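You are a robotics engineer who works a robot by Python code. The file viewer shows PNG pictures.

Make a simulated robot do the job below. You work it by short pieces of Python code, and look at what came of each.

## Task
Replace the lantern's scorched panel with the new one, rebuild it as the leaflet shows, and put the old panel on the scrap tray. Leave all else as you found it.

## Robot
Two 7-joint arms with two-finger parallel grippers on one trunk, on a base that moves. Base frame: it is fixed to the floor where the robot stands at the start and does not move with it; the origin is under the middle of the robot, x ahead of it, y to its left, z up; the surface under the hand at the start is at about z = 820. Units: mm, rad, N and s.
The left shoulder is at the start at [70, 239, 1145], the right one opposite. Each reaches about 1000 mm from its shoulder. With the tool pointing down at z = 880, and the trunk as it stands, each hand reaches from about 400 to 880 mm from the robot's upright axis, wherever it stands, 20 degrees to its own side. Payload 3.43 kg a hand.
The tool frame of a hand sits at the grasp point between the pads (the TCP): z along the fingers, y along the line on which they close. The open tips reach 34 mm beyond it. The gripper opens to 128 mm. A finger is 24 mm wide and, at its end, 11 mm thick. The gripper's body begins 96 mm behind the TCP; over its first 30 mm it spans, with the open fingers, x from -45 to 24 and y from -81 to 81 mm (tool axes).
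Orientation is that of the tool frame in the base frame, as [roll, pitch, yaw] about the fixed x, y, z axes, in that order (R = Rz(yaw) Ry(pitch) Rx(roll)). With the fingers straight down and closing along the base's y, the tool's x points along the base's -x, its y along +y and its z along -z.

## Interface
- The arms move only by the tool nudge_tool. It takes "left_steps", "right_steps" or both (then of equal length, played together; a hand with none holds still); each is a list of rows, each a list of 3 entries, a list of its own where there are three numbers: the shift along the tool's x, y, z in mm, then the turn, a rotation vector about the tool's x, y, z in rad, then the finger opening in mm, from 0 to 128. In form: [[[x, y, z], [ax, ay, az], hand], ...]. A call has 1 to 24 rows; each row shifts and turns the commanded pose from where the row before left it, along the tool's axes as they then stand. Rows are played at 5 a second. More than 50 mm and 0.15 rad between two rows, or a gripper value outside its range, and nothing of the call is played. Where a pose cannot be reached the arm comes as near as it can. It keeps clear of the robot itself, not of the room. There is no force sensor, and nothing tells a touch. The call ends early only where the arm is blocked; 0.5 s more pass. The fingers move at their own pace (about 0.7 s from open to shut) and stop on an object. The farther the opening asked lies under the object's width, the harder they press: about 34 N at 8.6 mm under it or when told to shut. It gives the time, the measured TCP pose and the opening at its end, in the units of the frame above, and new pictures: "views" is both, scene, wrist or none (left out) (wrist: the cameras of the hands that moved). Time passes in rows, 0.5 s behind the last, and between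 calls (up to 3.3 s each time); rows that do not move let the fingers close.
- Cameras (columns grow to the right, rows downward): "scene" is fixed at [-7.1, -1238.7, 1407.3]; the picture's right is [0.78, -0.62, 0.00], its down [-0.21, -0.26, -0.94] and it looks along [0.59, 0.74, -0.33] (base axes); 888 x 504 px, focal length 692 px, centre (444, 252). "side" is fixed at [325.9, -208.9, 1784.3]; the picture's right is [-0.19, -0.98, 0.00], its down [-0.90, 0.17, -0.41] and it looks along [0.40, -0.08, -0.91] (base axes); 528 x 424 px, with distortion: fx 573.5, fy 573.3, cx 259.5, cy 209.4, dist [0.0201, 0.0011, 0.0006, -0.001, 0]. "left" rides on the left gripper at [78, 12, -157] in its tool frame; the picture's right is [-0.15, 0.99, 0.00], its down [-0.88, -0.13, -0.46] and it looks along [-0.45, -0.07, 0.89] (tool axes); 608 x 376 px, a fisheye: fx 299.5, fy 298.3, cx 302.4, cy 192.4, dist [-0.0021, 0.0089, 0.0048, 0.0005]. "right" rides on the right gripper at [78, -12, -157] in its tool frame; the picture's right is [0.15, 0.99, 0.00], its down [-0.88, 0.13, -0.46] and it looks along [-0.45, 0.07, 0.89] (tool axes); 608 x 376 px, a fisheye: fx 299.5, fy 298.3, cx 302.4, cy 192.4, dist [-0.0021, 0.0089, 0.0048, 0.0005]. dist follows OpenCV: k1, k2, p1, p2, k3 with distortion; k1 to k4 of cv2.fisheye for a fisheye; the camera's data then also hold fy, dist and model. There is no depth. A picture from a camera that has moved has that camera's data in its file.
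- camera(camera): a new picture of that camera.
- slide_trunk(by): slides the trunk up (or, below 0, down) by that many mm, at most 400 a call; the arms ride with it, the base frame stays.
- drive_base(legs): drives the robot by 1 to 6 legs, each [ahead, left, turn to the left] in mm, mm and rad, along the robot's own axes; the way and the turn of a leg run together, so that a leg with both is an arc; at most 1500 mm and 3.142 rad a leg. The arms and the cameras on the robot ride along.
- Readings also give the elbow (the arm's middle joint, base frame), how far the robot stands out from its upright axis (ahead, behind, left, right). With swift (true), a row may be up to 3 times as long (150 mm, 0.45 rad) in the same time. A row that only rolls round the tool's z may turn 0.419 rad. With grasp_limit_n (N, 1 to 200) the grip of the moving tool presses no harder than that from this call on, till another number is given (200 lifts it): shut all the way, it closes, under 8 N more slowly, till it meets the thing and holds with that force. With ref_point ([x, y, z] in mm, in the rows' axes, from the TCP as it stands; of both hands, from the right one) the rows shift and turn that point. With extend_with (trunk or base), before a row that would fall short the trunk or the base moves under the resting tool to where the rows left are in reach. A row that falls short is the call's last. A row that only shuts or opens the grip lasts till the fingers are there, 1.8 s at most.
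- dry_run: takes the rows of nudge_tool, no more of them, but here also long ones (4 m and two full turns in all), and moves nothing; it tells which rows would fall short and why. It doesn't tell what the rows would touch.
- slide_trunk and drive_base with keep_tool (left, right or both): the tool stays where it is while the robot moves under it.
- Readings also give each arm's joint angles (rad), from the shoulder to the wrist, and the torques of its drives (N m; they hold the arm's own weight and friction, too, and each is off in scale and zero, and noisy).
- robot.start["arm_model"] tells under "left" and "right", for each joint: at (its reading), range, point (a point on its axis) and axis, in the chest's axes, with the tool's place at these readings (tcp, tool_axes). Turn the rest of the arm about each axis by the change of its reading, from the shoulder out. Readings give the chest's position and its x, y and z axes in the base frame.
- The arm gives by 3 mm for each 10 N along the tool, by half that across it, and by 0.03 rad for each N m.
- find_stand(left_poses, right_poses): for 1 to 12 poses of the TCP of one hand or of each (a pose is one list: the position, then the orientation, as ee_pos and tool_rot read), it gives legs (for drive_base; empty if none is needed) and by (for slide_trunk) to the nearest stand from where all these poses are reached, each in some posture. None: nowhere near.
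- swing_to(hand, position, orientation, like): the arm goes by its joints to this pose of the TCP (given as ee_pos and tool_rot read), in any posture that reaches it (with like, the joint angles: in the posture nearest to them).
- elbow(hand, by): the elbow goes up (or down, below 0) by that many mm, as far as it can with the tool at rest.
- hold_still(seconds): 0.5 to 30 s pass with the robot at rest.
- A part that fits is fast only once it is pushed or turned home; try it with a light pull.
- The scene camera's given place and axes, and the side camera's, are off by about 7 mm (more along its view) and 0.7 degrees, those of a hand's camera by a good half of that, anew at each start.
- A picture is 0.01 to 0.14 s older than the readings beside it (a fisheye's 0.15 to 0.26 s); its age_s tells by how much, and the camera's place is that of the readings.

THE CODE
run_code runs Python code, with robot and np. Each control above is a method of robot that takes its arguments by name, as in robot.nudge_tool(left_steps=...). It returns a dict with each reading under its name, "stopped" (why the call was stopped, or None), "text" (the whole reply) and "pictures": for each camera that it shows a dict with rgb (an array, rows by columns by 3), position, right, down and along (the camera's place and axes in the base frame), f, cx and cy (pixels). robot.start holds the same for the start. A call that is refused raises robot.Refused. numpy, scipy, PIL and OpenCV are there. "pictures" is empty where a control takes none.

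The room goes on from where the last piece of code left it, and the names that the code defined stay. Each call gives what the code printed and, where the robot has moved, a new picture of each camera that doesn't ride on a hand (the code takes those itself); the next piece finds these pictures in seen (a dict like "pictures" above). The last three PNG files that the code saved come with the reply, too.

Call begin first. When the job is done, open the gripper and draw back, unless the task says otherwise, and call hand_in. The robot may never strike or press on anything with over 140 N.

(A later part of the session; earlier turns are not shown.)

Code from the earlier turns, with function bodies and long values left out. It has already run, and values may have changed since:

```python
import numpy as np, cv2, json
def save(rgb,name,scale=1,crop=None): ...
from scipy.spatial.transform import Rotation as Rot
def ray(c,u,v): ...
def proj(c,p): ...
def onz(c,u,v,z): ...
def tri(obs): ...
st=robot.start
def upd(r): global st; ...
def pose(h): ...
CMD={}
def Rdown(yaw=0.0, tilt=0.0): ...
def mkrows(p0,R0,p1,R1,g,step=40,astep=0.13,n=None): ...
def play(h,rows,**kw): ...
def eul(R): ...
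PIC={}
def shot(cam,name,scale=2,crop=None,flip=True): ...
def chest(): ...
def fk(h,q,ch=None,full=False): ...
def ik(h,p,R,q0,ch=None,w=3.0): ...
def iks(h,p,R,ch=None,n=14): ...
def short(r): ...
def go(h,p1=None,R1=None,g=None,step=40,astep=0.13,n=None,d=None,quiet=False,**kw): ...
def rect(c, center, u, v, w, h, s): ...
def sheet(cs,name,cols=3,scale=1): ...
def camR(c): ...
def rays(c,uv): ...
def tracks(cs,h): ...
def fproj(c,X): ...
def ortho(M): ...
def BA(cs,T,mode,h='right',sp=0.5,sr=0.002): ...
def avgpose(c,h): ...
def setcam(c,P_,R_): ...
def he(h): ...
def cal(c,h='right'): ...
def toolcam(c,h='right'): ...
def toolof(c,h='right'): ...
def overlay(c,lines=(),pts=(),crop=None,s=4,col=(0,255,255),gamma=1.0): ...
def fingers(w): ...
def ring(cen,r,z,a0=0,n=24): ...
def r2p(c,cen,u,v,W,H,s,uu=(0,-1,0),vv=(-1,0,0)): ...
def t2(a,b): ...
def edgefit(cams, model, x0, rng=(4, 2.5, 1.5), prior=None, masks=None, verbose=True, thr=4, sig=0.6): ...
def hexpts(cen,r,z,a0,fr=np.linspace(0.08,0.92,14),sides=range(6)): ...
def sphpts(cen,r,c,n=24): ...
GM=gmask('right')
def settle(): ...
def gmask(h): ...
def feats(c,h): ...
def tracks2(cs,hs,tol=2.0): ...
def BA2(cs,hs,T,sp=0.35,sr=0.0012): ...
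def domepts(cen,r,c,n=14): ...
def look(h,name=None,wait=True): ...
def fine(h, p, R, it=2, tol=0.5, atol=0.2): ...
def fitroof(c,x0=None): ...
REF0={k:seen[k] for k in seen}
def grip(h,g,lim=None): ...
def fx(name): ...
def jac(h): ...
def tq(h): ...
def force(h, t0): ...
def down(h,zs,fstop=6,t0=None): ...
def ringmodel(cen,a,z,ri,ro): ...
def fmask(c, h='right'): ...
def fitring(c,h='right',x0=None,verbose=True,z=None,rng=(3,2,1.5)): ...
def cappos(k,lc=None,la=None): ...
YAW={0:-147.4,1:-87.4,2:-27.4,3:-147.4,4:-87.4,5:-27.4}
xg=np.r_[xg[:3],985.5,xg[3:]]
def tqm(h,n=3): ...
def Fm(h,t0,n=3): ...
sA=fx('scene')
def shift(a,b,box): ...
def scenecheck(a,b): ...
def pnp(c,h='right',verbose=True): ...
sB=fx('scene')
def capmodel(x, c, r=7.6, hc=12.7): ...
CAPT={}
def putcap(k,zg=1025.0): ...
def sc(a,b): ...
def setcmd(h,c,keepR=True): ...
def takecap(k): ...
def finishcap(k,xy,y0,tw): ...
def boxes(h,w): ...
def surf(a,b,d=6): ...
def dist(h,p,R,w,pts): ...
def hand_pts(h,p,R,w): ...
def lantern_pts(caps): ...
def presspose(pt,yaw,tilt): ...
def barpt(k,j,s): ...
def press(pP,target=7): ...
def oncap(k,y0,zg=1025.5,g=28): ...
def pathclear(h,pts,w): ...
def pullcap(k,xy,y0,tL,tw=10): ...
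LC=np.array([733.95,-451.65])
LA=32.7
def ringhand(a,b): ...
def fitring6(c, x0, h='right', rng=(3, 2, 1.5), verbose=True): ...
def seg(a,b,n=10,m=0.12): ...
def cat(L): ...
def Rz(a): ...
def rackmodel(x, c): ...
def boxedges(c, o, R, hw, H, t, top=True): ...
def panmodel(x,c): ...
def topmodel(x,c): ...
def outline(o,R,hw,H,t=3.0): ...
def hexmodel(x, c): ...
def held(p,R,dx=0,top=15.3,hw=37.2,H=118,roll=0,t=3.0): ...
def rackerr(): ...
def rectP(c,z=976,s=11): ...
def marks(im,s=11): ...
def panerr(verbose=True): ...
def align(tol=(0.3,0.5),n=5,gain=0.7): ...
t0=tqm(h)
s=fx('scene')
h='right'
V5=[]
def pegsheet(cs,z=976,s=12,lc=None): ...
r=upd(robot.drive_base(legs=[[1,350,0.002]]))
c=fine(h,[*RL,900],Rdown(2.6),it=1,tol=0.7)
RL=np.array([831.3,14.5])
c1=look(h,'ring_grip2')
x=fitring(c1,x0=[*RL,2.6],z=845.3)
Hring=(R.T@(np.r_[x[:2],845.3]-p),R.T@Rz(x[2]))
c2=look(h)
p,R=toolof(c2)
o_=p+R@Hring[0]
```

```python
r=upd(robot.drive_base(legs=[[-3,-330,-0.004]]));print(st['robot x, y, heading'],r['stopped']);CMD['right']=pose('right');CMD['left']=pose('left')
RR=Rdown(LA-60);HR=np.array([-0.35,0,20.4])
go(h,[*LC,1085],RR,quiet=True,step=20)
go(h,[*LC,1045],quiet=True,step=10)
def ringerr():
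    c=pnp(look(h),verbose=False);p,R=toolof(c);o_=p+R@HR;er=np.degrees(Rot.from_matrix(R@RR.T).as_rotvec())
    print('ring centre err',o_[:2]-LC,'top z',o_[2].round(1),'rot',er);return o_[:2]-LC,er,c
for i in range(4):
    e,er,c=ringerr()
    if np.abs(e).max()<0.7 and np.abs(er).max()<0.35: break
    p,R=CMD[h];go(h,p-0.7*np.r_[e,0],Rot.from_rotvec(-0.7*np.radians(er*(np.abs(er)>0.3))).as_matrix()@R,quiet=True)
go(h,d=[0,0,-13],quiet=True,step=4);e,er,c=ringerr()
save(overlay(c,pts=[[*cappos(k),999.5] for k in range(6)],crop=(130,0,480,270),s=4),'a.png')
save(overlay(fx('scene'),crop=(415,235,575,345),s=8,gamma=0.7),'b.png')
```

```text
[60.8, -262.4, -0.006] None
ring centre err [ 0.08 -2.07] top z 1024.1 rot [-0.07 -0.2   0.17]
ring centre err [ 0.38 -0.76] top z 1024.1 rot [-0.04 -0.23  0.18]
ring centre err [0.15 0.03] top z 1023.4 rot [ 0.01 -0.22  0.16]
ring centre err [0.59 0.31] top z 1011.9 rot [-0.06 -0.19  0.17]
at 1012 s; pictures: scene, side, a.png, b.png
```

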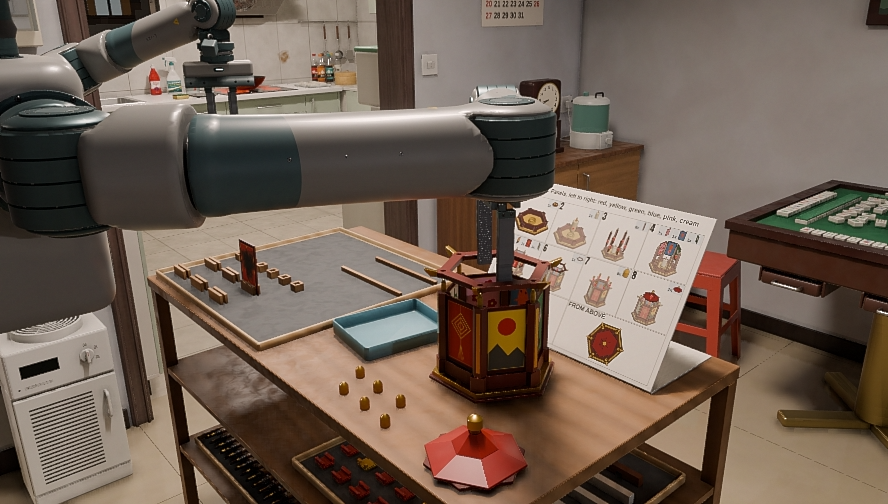

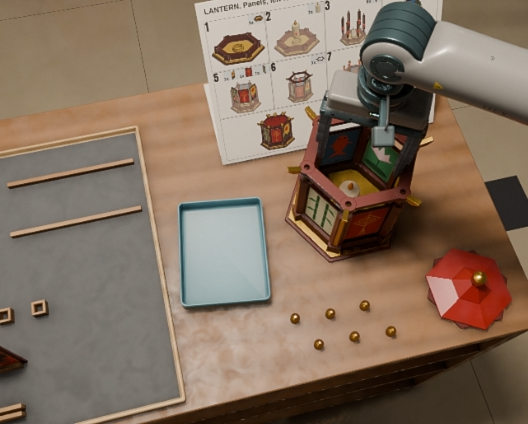

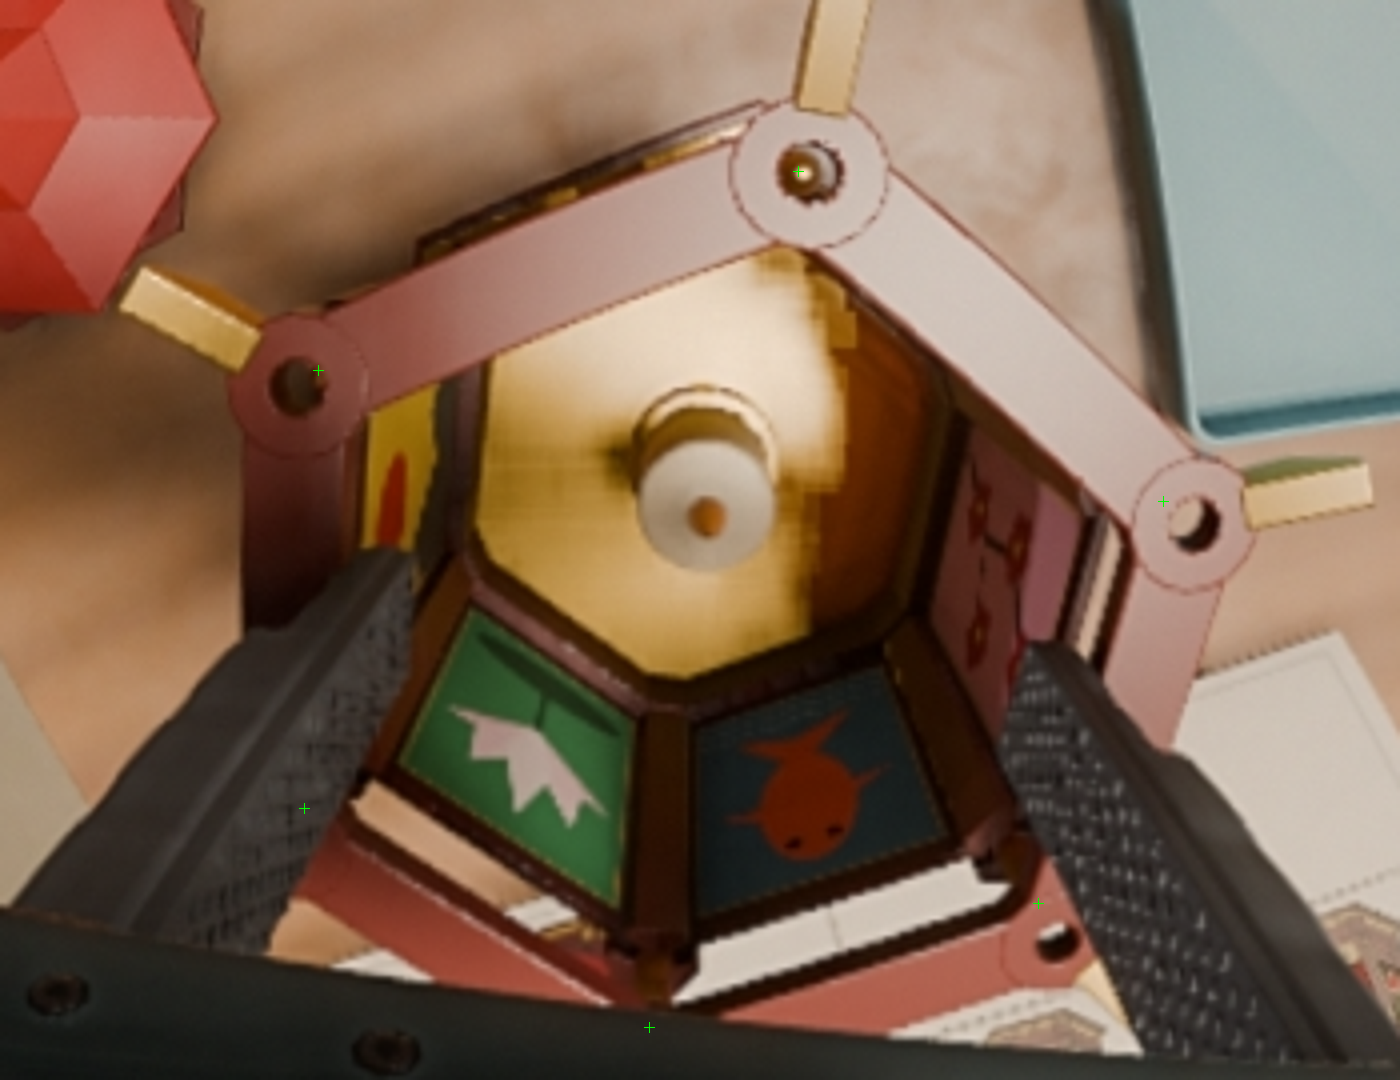

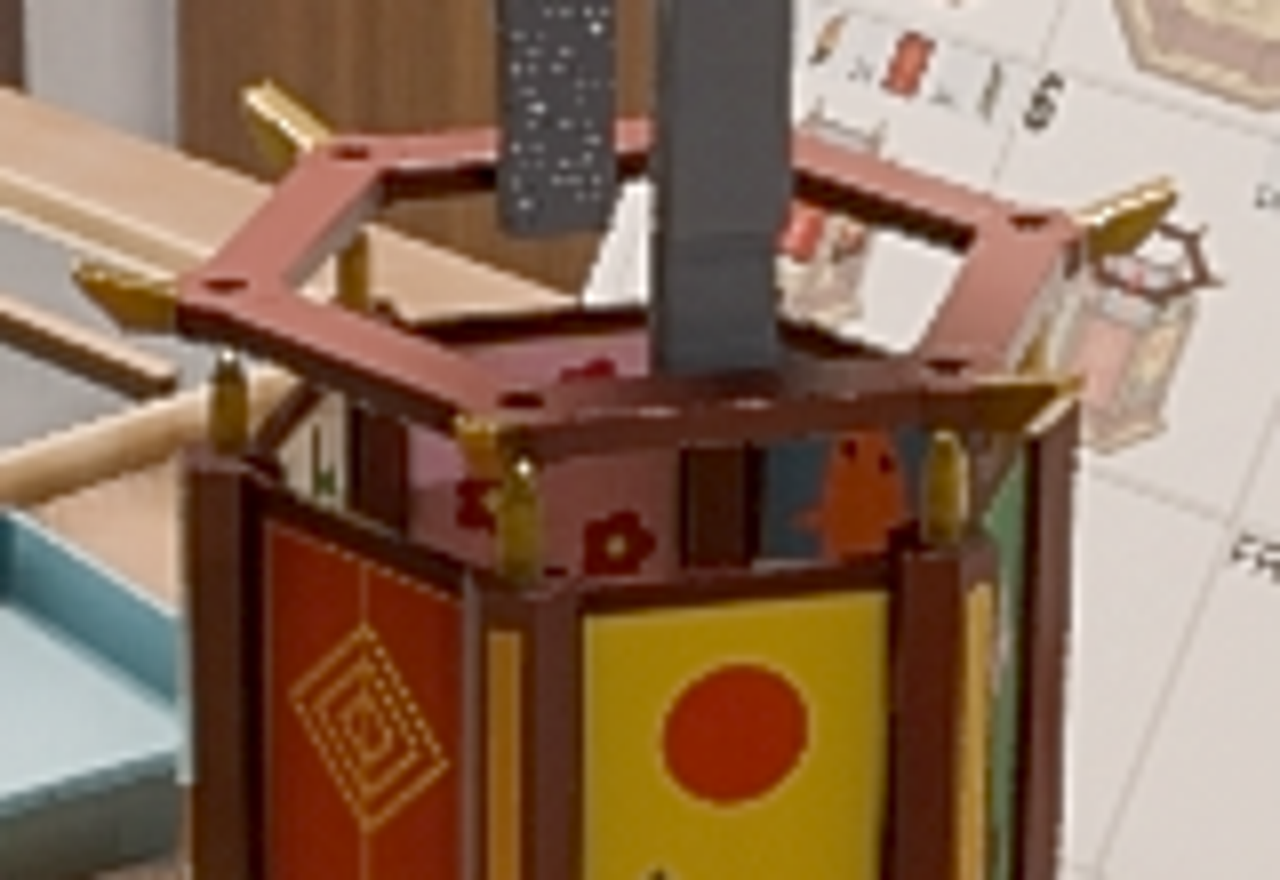

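```python
t0=tqm(h)
for dz in(-4,-4,-4,-4,-4,-3,-2,-1.5,-1.5,-1.5,-1.5):
    go(h,d=[0,0,dz],quiet=True,step=1.5);F=Fm(h,t0,2);print(F,end=' ');e,er,c=ringerr()
    if F[2]<-6: break
save(overlay(c,crop=(130,0,480,270),s=3),'a.png')
save(np.hstack([overlay(x,crop=(415,245,575,410),s=5,gamma=0.7) for x in(sA,fx('scene'))]),'b.png')
```

```text
[-0.  -0.2  0.1] ring centre err [0.43 0.31] top z 1007.5 rot [-0.03 -0.21  0.16]
[ 0.5 -0.3  0.1] ring centre err [0.24 0.33] top z 1003.9 rot [-0.05 -0.23  0.17]
[-0.3 -0.4  0.3] ring centre err [0.25 0.23] top z 998.9 rot [-0.01 -0.21  0.18]
[-0.5 -0.2 -0.3] ring centre err [-0.22 -0.14] top z 996.4 rot [-0.04 -0.23  0.18]
[-1.  -0.4  0.7] ring centre err [-0.06  0.18] top z 991.6 rot [-0.04 -0.21  0.15]
[-0.7 -0.3  0.2] ring centre err [0.24 0.63] top z 988.3 rot [-0.07 -0.2   0.16]
[-0.5 -0.3  0.5] ring centre err [0.72 0.3 ] top z 987.1 rot [-0.08 -0.18  0.12]
[-0.6 -0.9  0.1] ring centre err [ 0.76 -0.02] top z 985.3 rot [-0.03 -0.21  0.18]
[-0.6  0.  -3.1] ring centre err [0.64 0.63] top z 984.8 rot [-0.26 -0.2   0.24]
[ 0.8  0.5 -5. ] ring centre err [0.9  0.53] top z 984.7 rot [-0.24 -0.16  0.22]
[ 0.3 -0.6 -8.3] ring centre err [0.81 0.51] top z 984.8 rot [-0.25 -0.18  0.26]
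at 1048 s; pictures: scene, side, a.png, b.png
```

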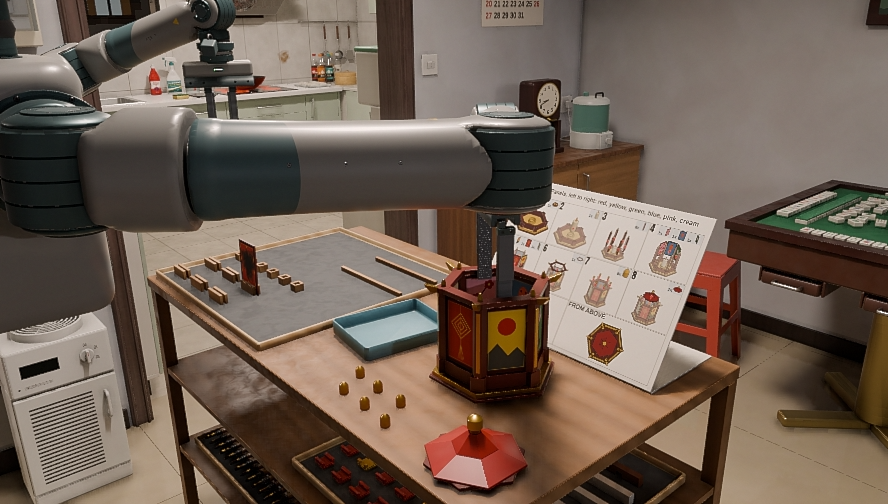

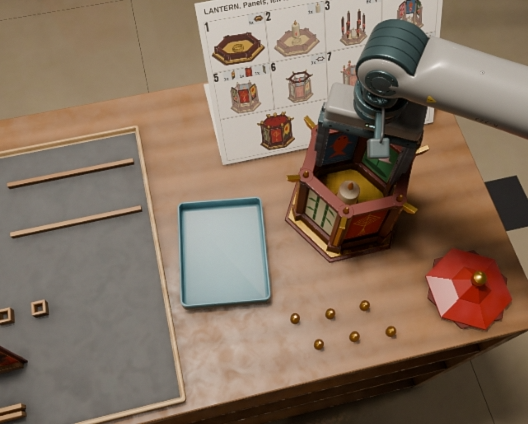

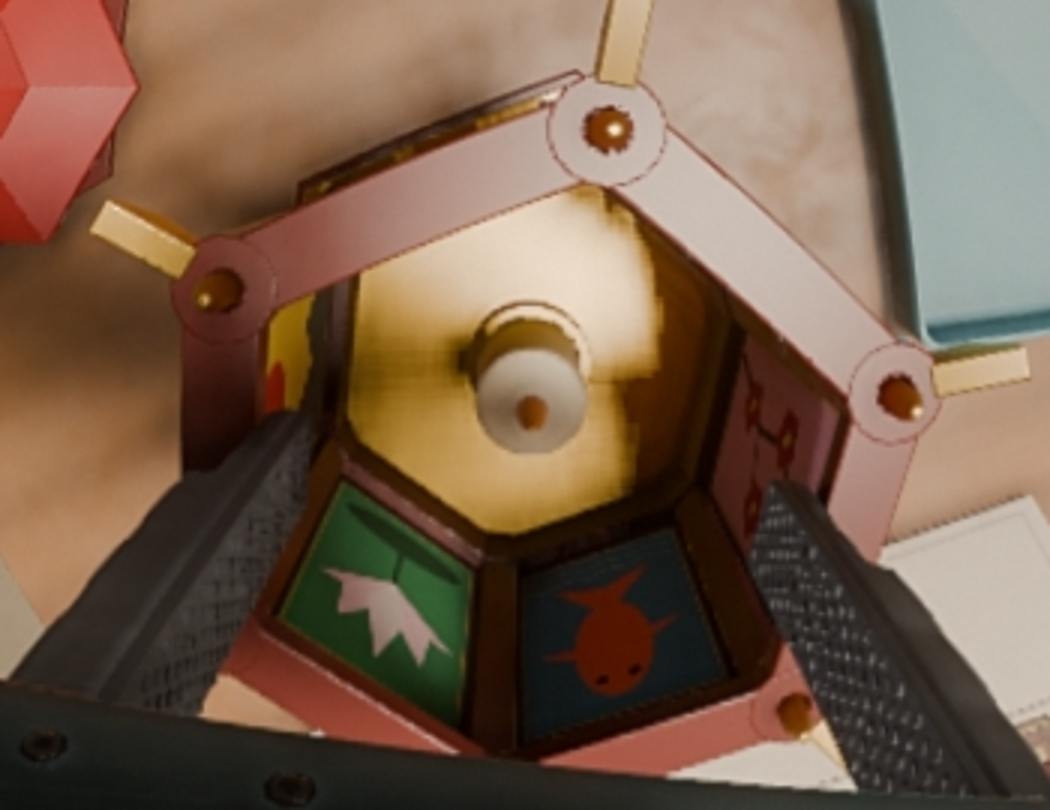

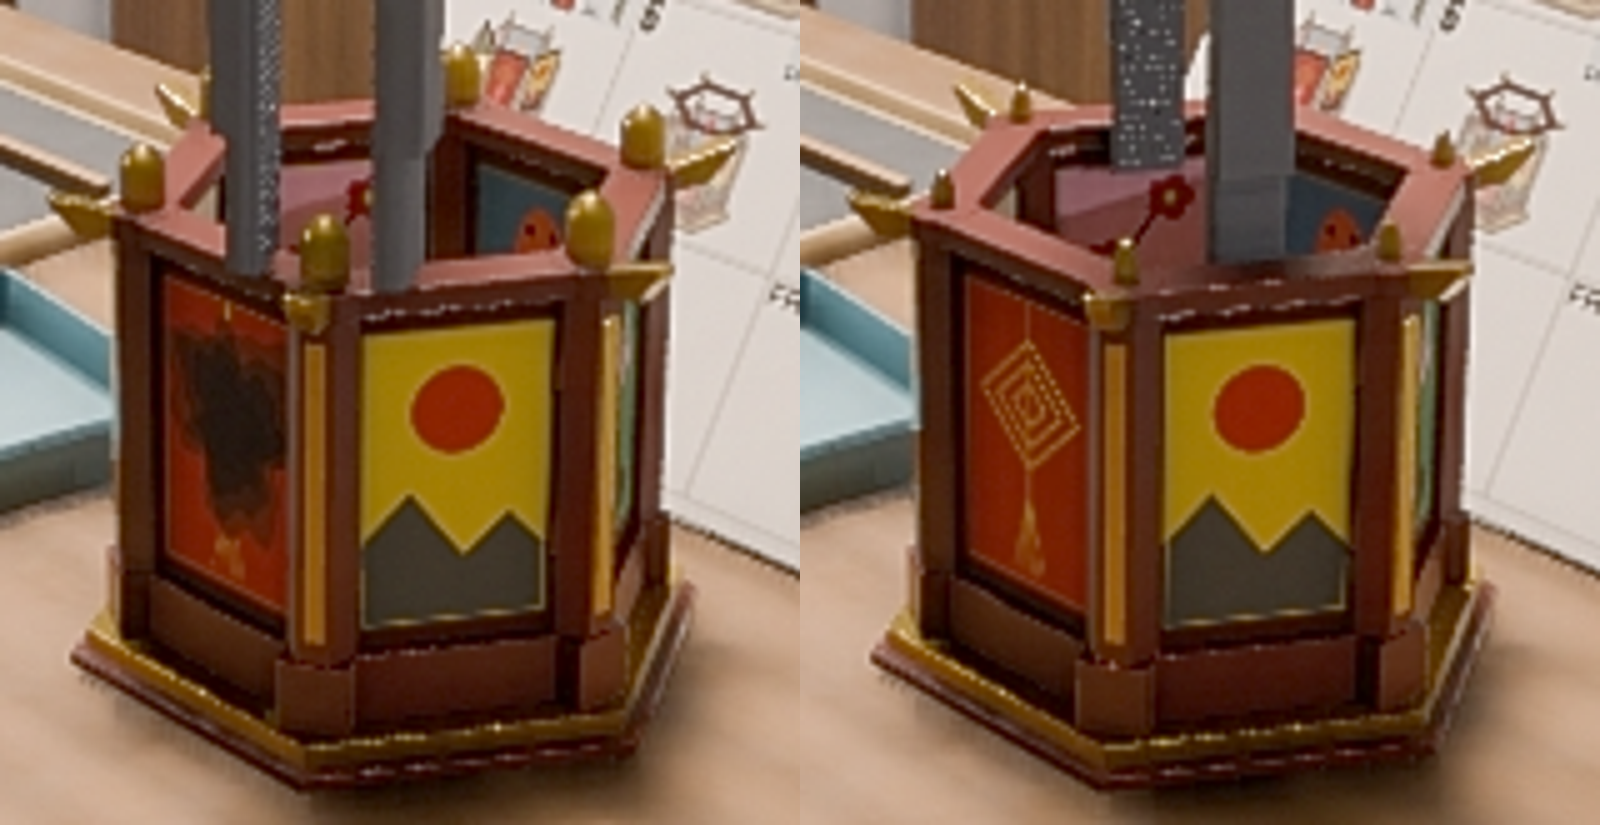

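```python
go(h,d=[0,0,3.5],quiet=True,step=1.5);grip(h,92);go(h,d=[0,0,70],quiet=True,step=12)
c=pnp(look(h));x=fitring(c)
SB={'sun':(490,312,525,342),'base':(432,378,545,402),'hookR':(534,296,552,307),'hookL':(422,281,439,294),'hookFar':(546,271,564,284),'hookFL':(444,259,454,271)}
SREF=fx('scene');sc(REF0['scene'],SREF)
def capinhand(c,zb):
    tc=toolcam(c);F_=np.diag([1.,-1,-1]);tc=setcam(c,F_@tc['position'],F_@camR(tc))   # z up version of the tool frame
    x=edgefit([tc],lambda x,c:capmodel([x[0],x[1],-zb],c),[0,0],rng=(2.5,1.5,1),prior=lambda x:np.array([x[1]/0.3]),verbose=False)
    return np.array([x[0],-x[1],zb]),overlay(tc,pts=capmodel([x[0],x[1],-zb],tc)[0][::2],crop=(280,130,340,190),s=8)
def pickcap(k):
    p=CMD[h][0].copy();p[2]=max(p[2],1075);go(h,p,quiet=True,step=20)
    go(h,[*CAPT[k],1075],Rdown(0),g=34,quiet=True,astep=0.14)
    go(h,[*CAPT[k],892],quiet=True,step=30)
    c=look(h);x=edgefit([c],lambda x,c:capmodel([x[0],x[1],820],c),CAPT[k],rng=(3,2,1.5),masks=fmask(c));setcmd(h,c)
    if np.linalg.norm(x-CAPT[k])>3: raise RuntimeError('cap not where it was left')
    xy=(x*2+CAPT[k])/3
    go(h,[*xy,858.3],quiet=True,step=8)
    grip(h,0,25);c=look(h);zb=toolof(c)[0][2]-819.6
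    if not 13<st['right_gripper_width']<17: raise RuntimeError('grip')
    go(h,d=[0,0,15],quiet=True,step=5);go(h,[*xy,1075],quiet=True,step=35)
    c=look(h);hc,im=capinhand(c,zb);print('  cap in hand',hc)
    return hc,im
hc,im=pickcap(3)
print(capinhand(PIC['cap3_grip'],39)[0])
save(im,'a.png')
```

```text
grip right 97.6 [ 733.7 -452.  1005.8]
pnp n 42 med 0.16 corr [ 0.49  0.12 -0.11  0.67 -0.48  0.76] sd [0.29 0.24 0.29] tool [ 733.5  -452.19 1074.71]
fit [ 734.4  -451.79   32.57] n 119 med 0.33 sd [0.11 0.11 0.29]
   scene {'sun': [0.2, -0.1], 'base': [-0.1, -0.1], 'hookR': [0.1, -0.1], 'hookL': [-0.1, 0.0], 'hookFar': [-0.5, 0.2], 'hookFL': [-0.2, -0.2]}
fit [ 497.6  -471.08] n 24 med 0.23 sd [0.22 0.17]
grip right 14.5 [ 497.7 -470.   859. ]
  cap in hand [-1.17 -0.04 39.85]
[ 1.14  0.01 39.  ]
at 1066 s; pictures: scene, side, a.png
```

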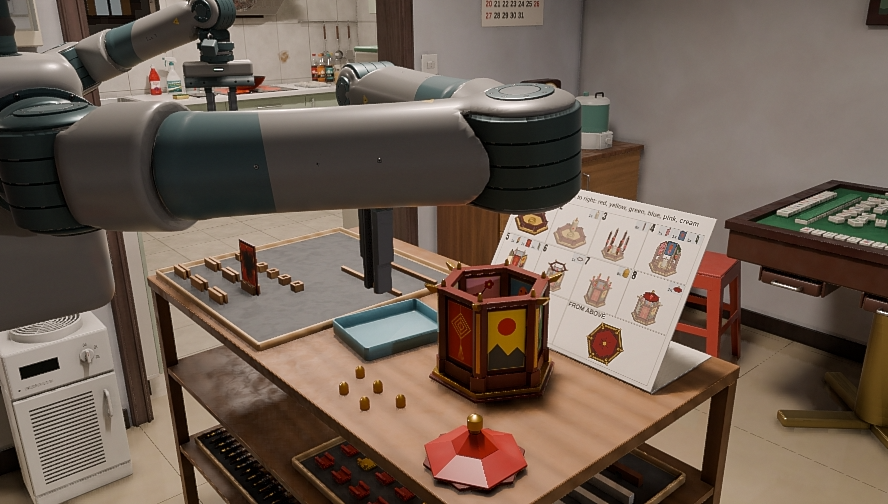

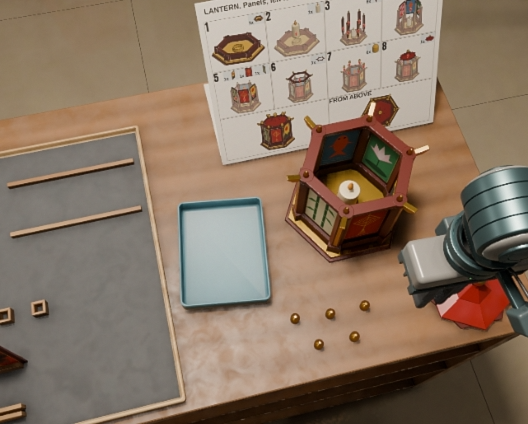

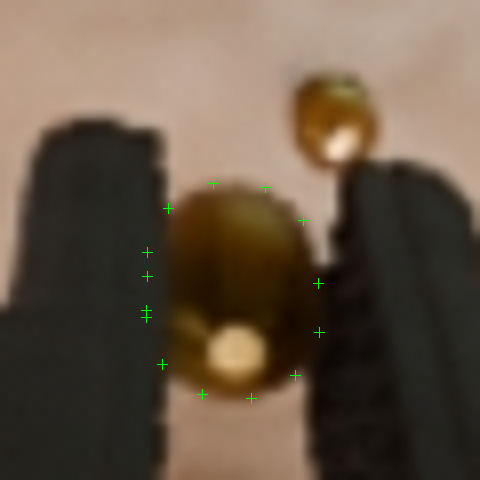

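```python
def setcap(k,hc,fpush=13):
    R_=Rdown(YAW[k]);xy=cappos(k);tgt=xy-(R_@hc)[:2]
    go(h,[*tgt,1075],R_,quiet=True,astep=0.14);go(h,[*tgt,1004+hc[2]],quiet=True,step=10)
    def err():
        c=pnp(look(h),verbose=False);p,R=toolof(c);b=p+R@hc;return b[:2]-xy,b[2],c
    for i in range(4):
        e,z,c=err();x=fitring(c,verbose=False);e2=e+xy-cappos(k,x[:2],x[2]);em=(e+e2)/2
        print('  err',e,'by ring',e2,'z',z.round(1))
        if np.abs(em).max()<0.6: break
        go(h,d=[*(-0.7*em),0],quiet=True)
    CMD[h]=(np.r_[CMD[h][0][:2],z+hc[2]],CMD[h][1]);c0=c
    t0=tqm(h);zs=985.4
    for zb in(999,996,992,989,987,985.5,984,982.5,981,979.5,978):
        p=CMD[h][0].copy();p[2]=zb+hc[2];go(h,p,quiet=True,step=1.5);F=Fm(h,t0,2);e,z,c=err()
        print('  cmd',zb,'bottom',z.round(1),e,'F',F,'cap slip',None if shift(c0,c,(303,152,318,176)) is None else shift(c0,c,(303,152,318,176))[:2])
        if F[2]<-fpush or (zb>988 and F[2]<-5): break
    return z,t0,c
z,t0,c=setcap(3,hc)
save(np.hstack([overlay(x,crop=(270,120,350,210),s=10,gamma=0.7) for x in(PIC['cap3_grip'],c)]),'a.png')
save(np.hstack([overlay(x,crop=(455,275,505,325),s=14,gamma=0.6) for x in(sB,fx('scene'))]),'b.png')
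```

```text
err [-1.91 -0.25] by ring [-2.11 -0.38] z 1005.3
  err [-0.28 -0.44] by ring [-0.29 -0.17] z 1005.5
  cmd 999 bottom 998.7 [ 0.66 -0.33] F [-0.2 -0.2  0.3] cap slip [-0.18 -0.29]
  cmd 996 bottom 995.7 [-0.47 -0.08] F [-0.1  0.4  0.4] cap slip [0.02 0.09]
  cmd 992 bottom 992.5 [-0.52  0.35] F [-0.5 -0.7  0.9] cap slip [-0.   0.1]
  cmd 989 bottom 989.2 [ 0.15 -0.32] F [-0.3  0.   0.6] cap slip [0.01 0.18]
  cmd 987 bottom 987.4 [-0.31  0.17] F [ 0.  -0.9  0.1] cap slip [-0.02  0.23]
  cmd 985.5 bottom 986.9 [-0.14  0.23] F [-0.2 -0.6 -2.2] cap slip [0.01 0.21]
  cmd 984 bottom 986.8 [-0.11  0.35] F [-0.5 -0.6 -5.9] cap slip [0.01 0.17]
  cmd 982.5 bottom 986.9 [-0.59  0.24] F [-0.8 -1.  -8. ] cap slip [0.02 0.22]
  cmd 981 bottom 987.2 [-0.18  0.48] F [  0.3  -0.  -10. ] cap slip [0.01 0.17]
  cmd 979.5 bottom 986.7 [-0.15  0.6 ] F [ -0.6  -0.5 -13.6] cap slip [0.03 0.4 ]
at 1097 s; pictures: scene, side, a.png, b.png
```

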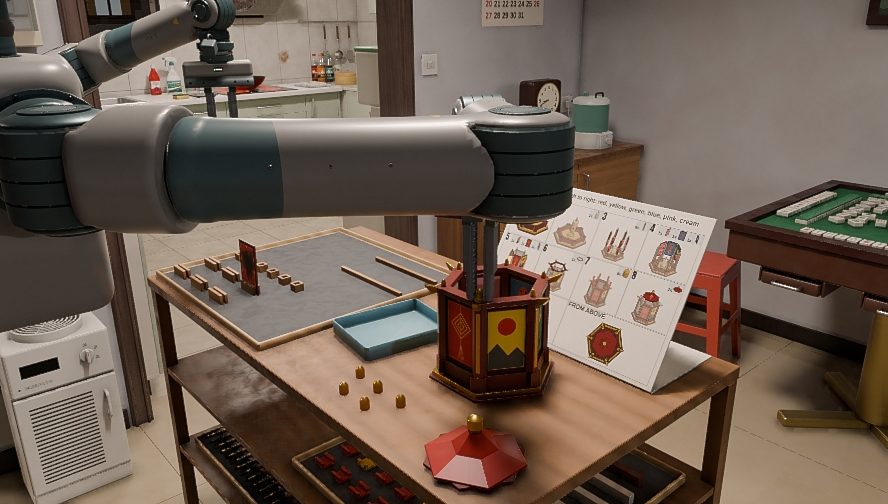

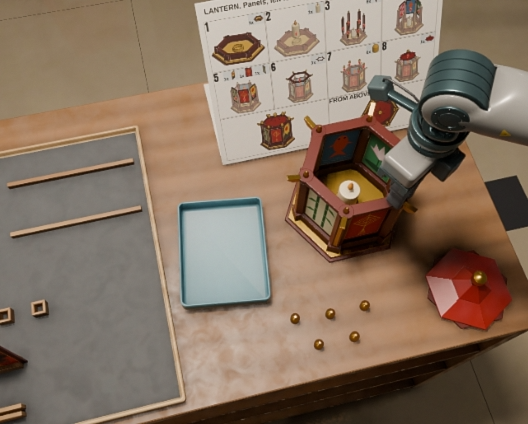

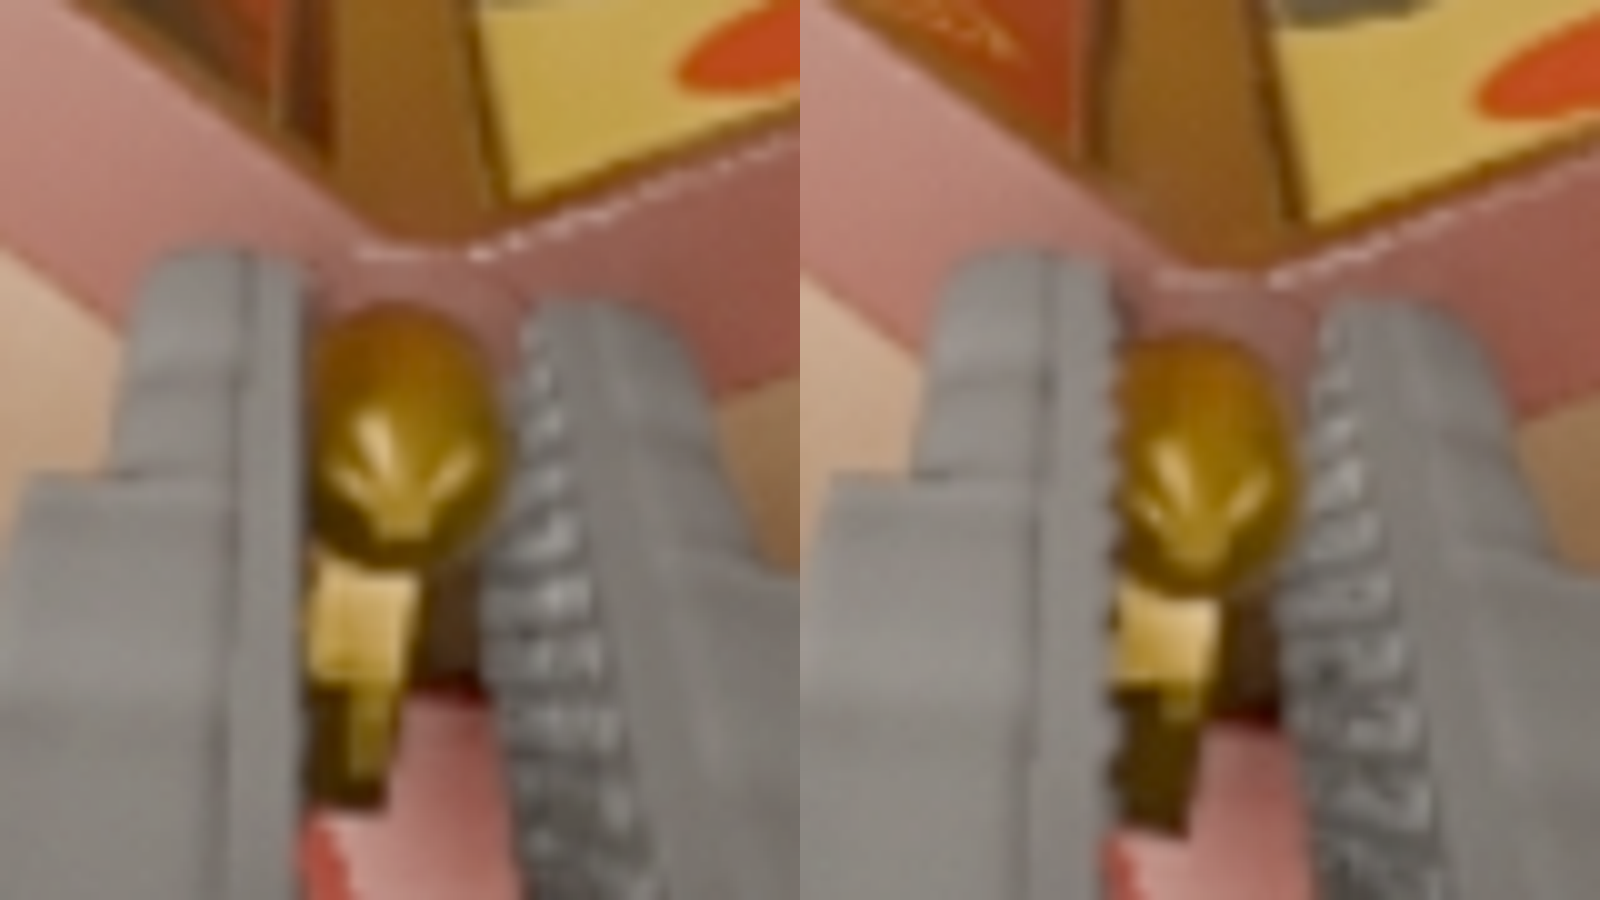

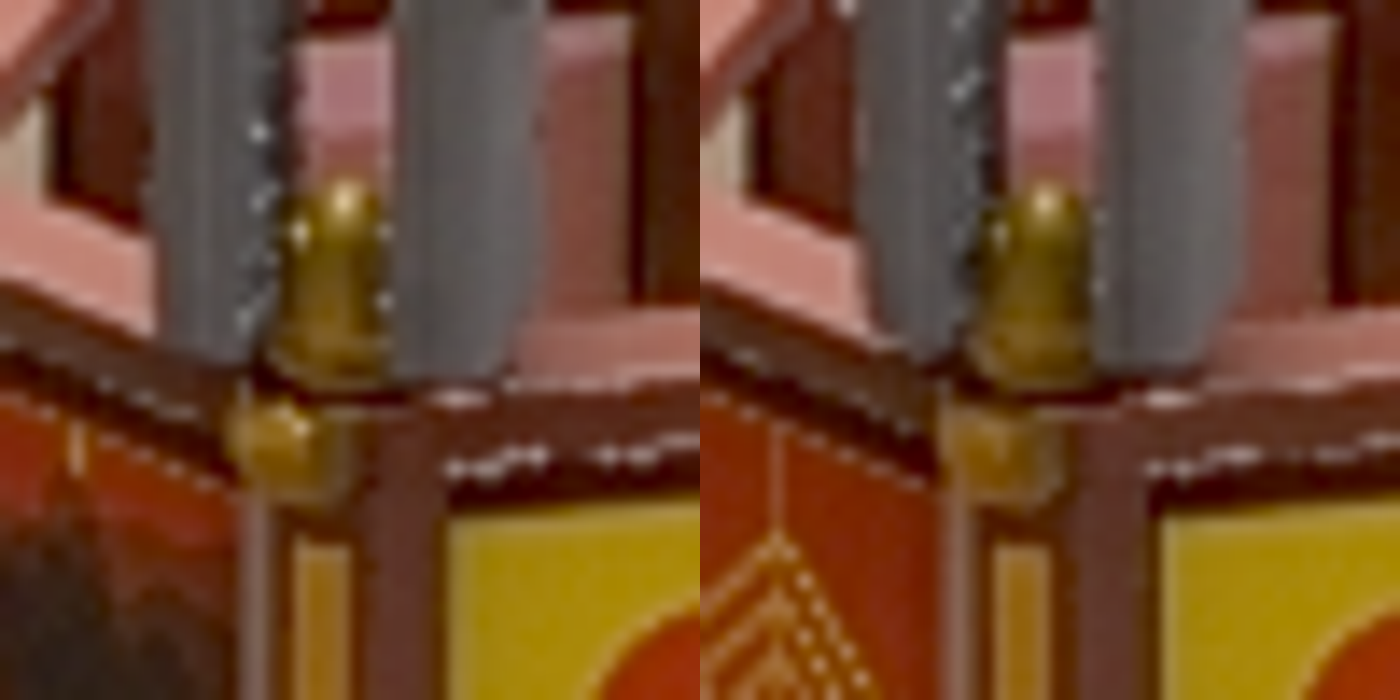

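```python
def pulltest(k,hc,z,t0,c):
    p=CMD[h][0].copy();s0=fx('scene');d0=fx('side')
    p[2]=z+hc[2]+3.2;go(h,p,quiet=True,step=1.2);c2=pnp(look(h),verbose=False)
    rise=toolof(c2)[0][2]-toolof(c)[0][2]
    print('  pull: rise',rise.round(1),'F',Fm(h,t0,2),'cap',shift(c,c2,(303,154,318,176)),'ring beside',shift(c,c2,(303,138,322,150)));sc(s0,fx('scene'))
    ims=[overlay(x,crop=(270,120,350,210),s=6,gamma=0.7) for x in(c,c2)]
    for zb in(z-0.5,z-3,z-5,z-6.5,z-8):
        p[2]=zb+hc[2];go(h,p,quiet=True,step=1.2);F=Fm(h,t0,2)
        if F[2]<-12: break
    c3=pnp(look(h),verbose=False);print('  pushed again',F,'bottom',(toolof(c3)[0][2]-hc[2]).round(1));sc(s0,fx('scene'))
    return ims
def leavecap(k,hc,z):
    p=CMD[h][0].copy();p[2]=z+hc[2]-0.8;go(h,p,quiet=True,step=1.5);grip(h,30);go(h,d=[0,0,35],quiet=True,step=8)
    c=pnp(look(h),verbose=False);sc(SREF,fx('scene'));return overlay(c,crop=(270,100,350,190),s=6,gamma=0.7)
ims=pulltest(3,hc,z,t0,c)+[leavecap(3,hc,z)]
sheet(ims,'a.png')
save(np.hstack([overlay(x,crop=(455,275,505,325),s=14,gamma=0.6) for x in(REF0['scene'],fx('scene'))]),'b.png')
```

```text
pull: rise 2.7 F [-0.5 -0.8  1.1] cap [ 0.01 -0.03  0.99] ring beside [ 0.35 -0.29  0.96]
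   scene {'sun': [0.7, -1.6], 'base': [0.0, 0.1], 'hookR': [0.0, -1.6], 'hookL': [0.8, -0.7], 'hookFar': [-0.0, -0.3], 'hookFL': [0.2, -0.2]}
  pushed again [ -1.2  -0.6 -12.8] bottom 986.3
   scene {'sun': [-0.2, 0.1], 'base': [0.0, 0.0], 'hookR': [-0.1, 0.1], 'hookL': [-0.0, 0.0], 'hookFar': [0.0, 0.2], 'hookFL': [0.1, 0.0]}
grip right 29.7 [ 662.7 -496.9 1026.6]
   scene {'sun': [-0.2, 0.1], 'base': [0.0, 0.0], 'hookR': [-0.0, 0.2], 'hookL': [-0.0, 0.0], 'hookFar': [-0.1, 0.1], 'hookFL': [0.0, 0.1]}
at 1115 s; pictures: scene, side, a.png, b.png
```

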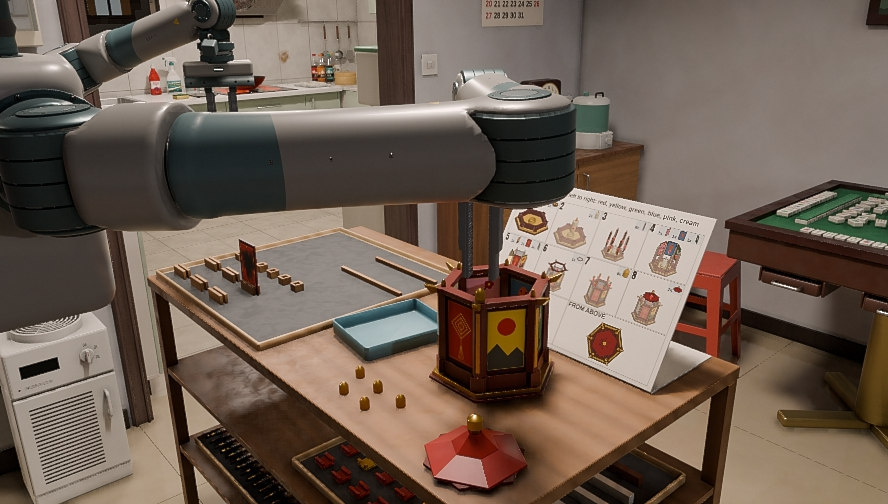

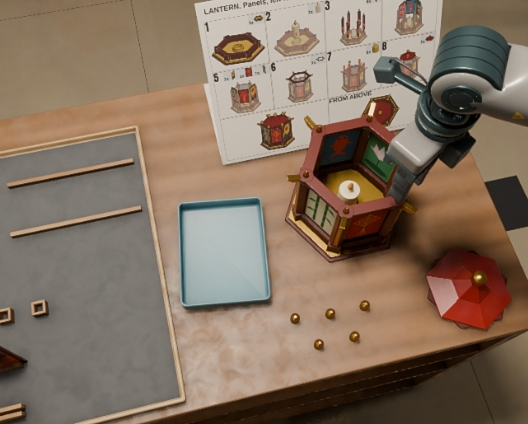

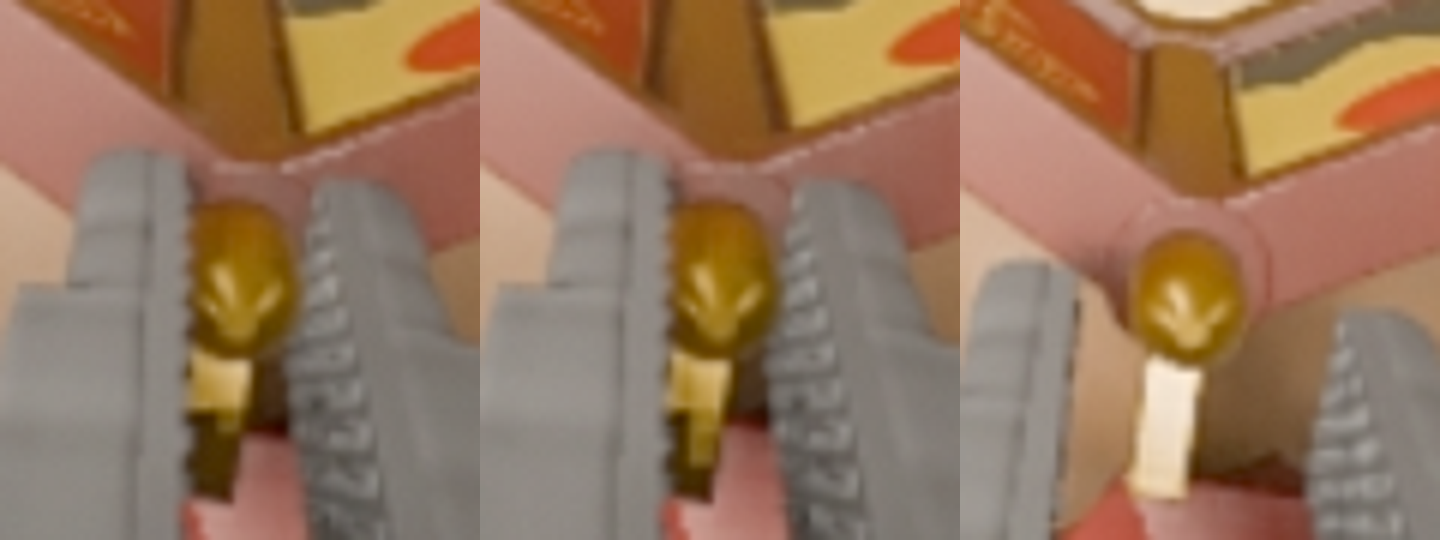

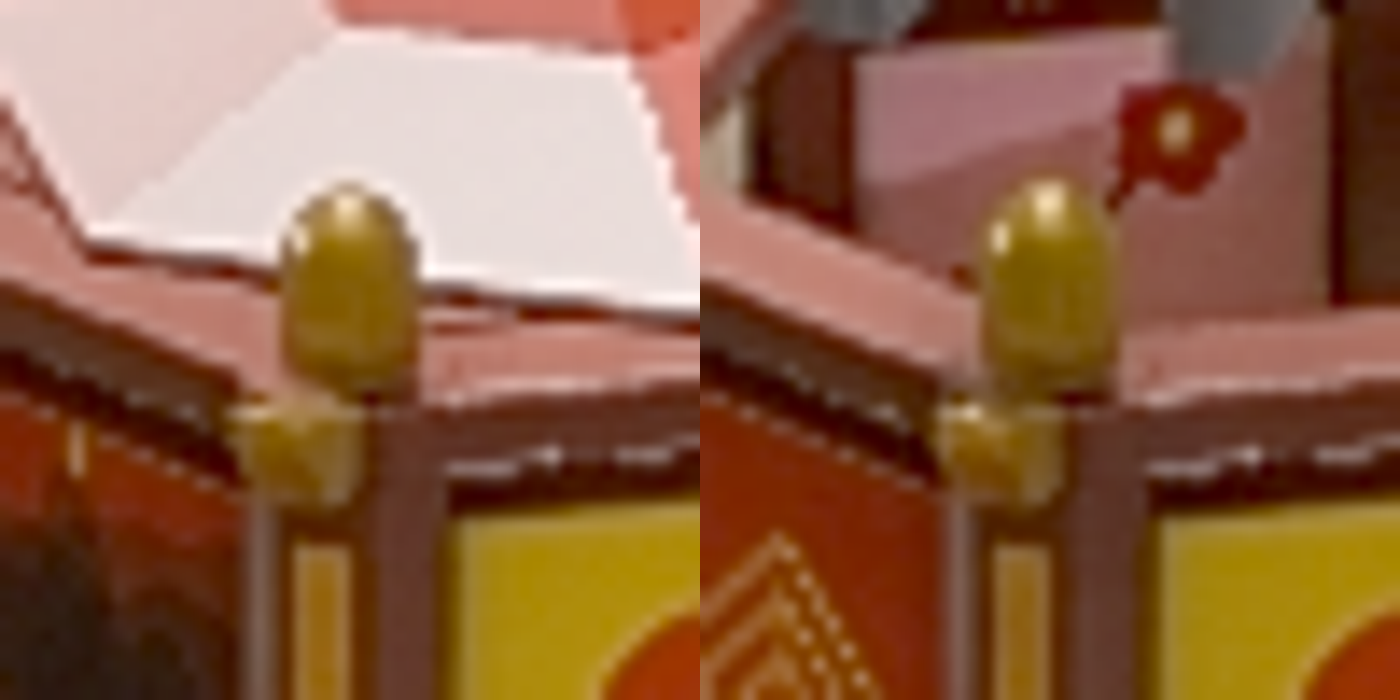

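```python
ims=[]
for k in(4,5):
    print('cap',k);hc,im=pickcap(k);z,t0,c=setcap(k,hc)
    if z>988.3: raise RuntimeError('cap stands high')
    ims+=[overlay(c,crop=(270,120,350,210),s=6,gamma=0.7),leavecap(k,hc,z)]
sheet(ims,'a.png',4)
```

```text
cap 4
fit [ 501.24 -409.52] n 28 med 0.18 sd [0.18 0.13]
grip right 14.9 [ 501.3 -408.9  857.7]
  cap in hand [-0.12 -0.01 37.18]
  err [ 0.54 -1.06] by ring [-0.03 -1.23] z 1001.7
  err [ 0.54 -1.07] by ring [ 0.13 -1.19] z 1001.8
  err [-0.47  0.18] by ring [-1.03 -0.05] z 1002.1
  err [ 0.12 -0.37] by ring [-0.51 -0.39] z 1002.1
  cmd 999 bottom 999.0 [ 0.54 -0.05] F [ 0.6  0.5 -0.1] cap slip [-0.03  0.08]
  cmd 996 bottom 995.2 [0.79 0.04] F [-0.1 -1.2  0.6] cap slip [-0.05  0.15]
  cmd 992 bottom 991.9 [0.22 0.  ] F [-0.1  0.1  0.3] cap slip [-0.02  0.22]
  cmd 989 bottom 989.5 [0.31 0.19] F [-0.2 -0.5  0.2] cap slip [-0.09  0.09]
  cmd 987 bottom 987.0 [ 0.35 -0.28] F [-0.3 -0.3  0.1] cap slip [-0.1   0.11]
  cmd 985.5 bottom 986.6 [ 0.44 -0.14] F [ 1.6  0.2 -3.5] cap slip [0.01 0.19]
  cmd 984 bottom 986.7 [0.63 0.07] F [ 1.2  0.1 -5.3] cap slip [0.03 0.21]
  cmd 982.5 bottom 986.7 [0.55 0.11] F [ 1.3  0.1 -7.9] cap slip [-0.08  0.1 ]
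  cmd 981 bottom 986.7 [0.45 0.3 ] F [  0.8  -0.4 -11. ] cap slip [-0.03  0.11]
  cmd 979.5 bottom 986.7 [1.03 0.72] F [  1.4   0.1 -13.4] cap slip [0.05 0.27]
grip right 30.0 [ 736.7 -535.7 1022.7]
   scene {'sun': [-0.2, 0.0], 'base': [0.0, 0.0], 'hookR': [-0.1, 0.1], 'hookL': [-0.0, 0.0], 'hookFar': [0.2, 0.3], 'hookFL': [0.1, 0.1]}
cap 5
fit [ 499.55 -347.36] n 28 med 0.19 sd [0.17 0.14]
grip right 14.3 [ 499.9 -348.1  856.8]
  cap in hand [ 0.67 -0.01 37.53]
  err [ 0.29 -1.25] by ring [-0.11 -1.26] z 1002.4
  err [ 0.25 -0.46] by ring [-0.08 -0.44] z 1002.3
  cmd 999 bottom 999.5 [ 0.07 -0.59] F [ 0.4  0.1 -0.2] cap slip [0.01 0.06]
  cmd 996 bottom 996.2 [ 0.15 -0.82] F [ 0.5  0.5 -0.2] cap slip [0.09 0.19]
  cmd 992 bottom 992.2 [ 0.21 -0.83] F [ 0.4 -0.3 -0. ] cap slip [-0.02  0.25]
  cmd 989 bottom 988.6 [ 0.22 -1.06] F [ 0.1 -0.2  0.1] cap slip [-0.17  0.25]
  cmd 987 bottom 987.6 [ 0.92 -0.89] F [ 0.5 -0.1  0.1] cap slip [-0.04  0.29]
  cmd 985.5 bottom 986.5 [ 0.4  -0.63] F [ 0.3 -0.8 -3.1] cap slip [-0.14  0.2 ]
  cmd 984 bottom 986.7 [ 0.63 -0.4 ] F [ 1.4 -0.2 -4.1] cap slip [-0.08  0.21]
  cmd 982.5 bottom 986.6 [ 0.06 -0.19] F [-0.1  0.2 -7.6] cap slip [-0.1   0.14]
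  cmd 981 bottom 986.7 [ 0.23 -0.49] F [ 0.7 -0.  -9.7] cap slip [-0.17  0.24]
  cmd 979.5 bottom 986.5 [ 0.36 -0.48] F [  1.4   0.1 -13.3] cap slip [-0.19  0.22]
grip right 29.2 [ 810.2 -490.1 1024.3]
   scene {'sun': [-0.2, 0.0], 'base': [0.1, 0.1], 'hookR': [-0.1, 0.0], 'hookL': [-0.1, 0.0], 'hookFar': [0.7, -1.0], 'hookFL': [0.0, 0.1]}
at 1209 s; pictures: scene, side, a.png
```

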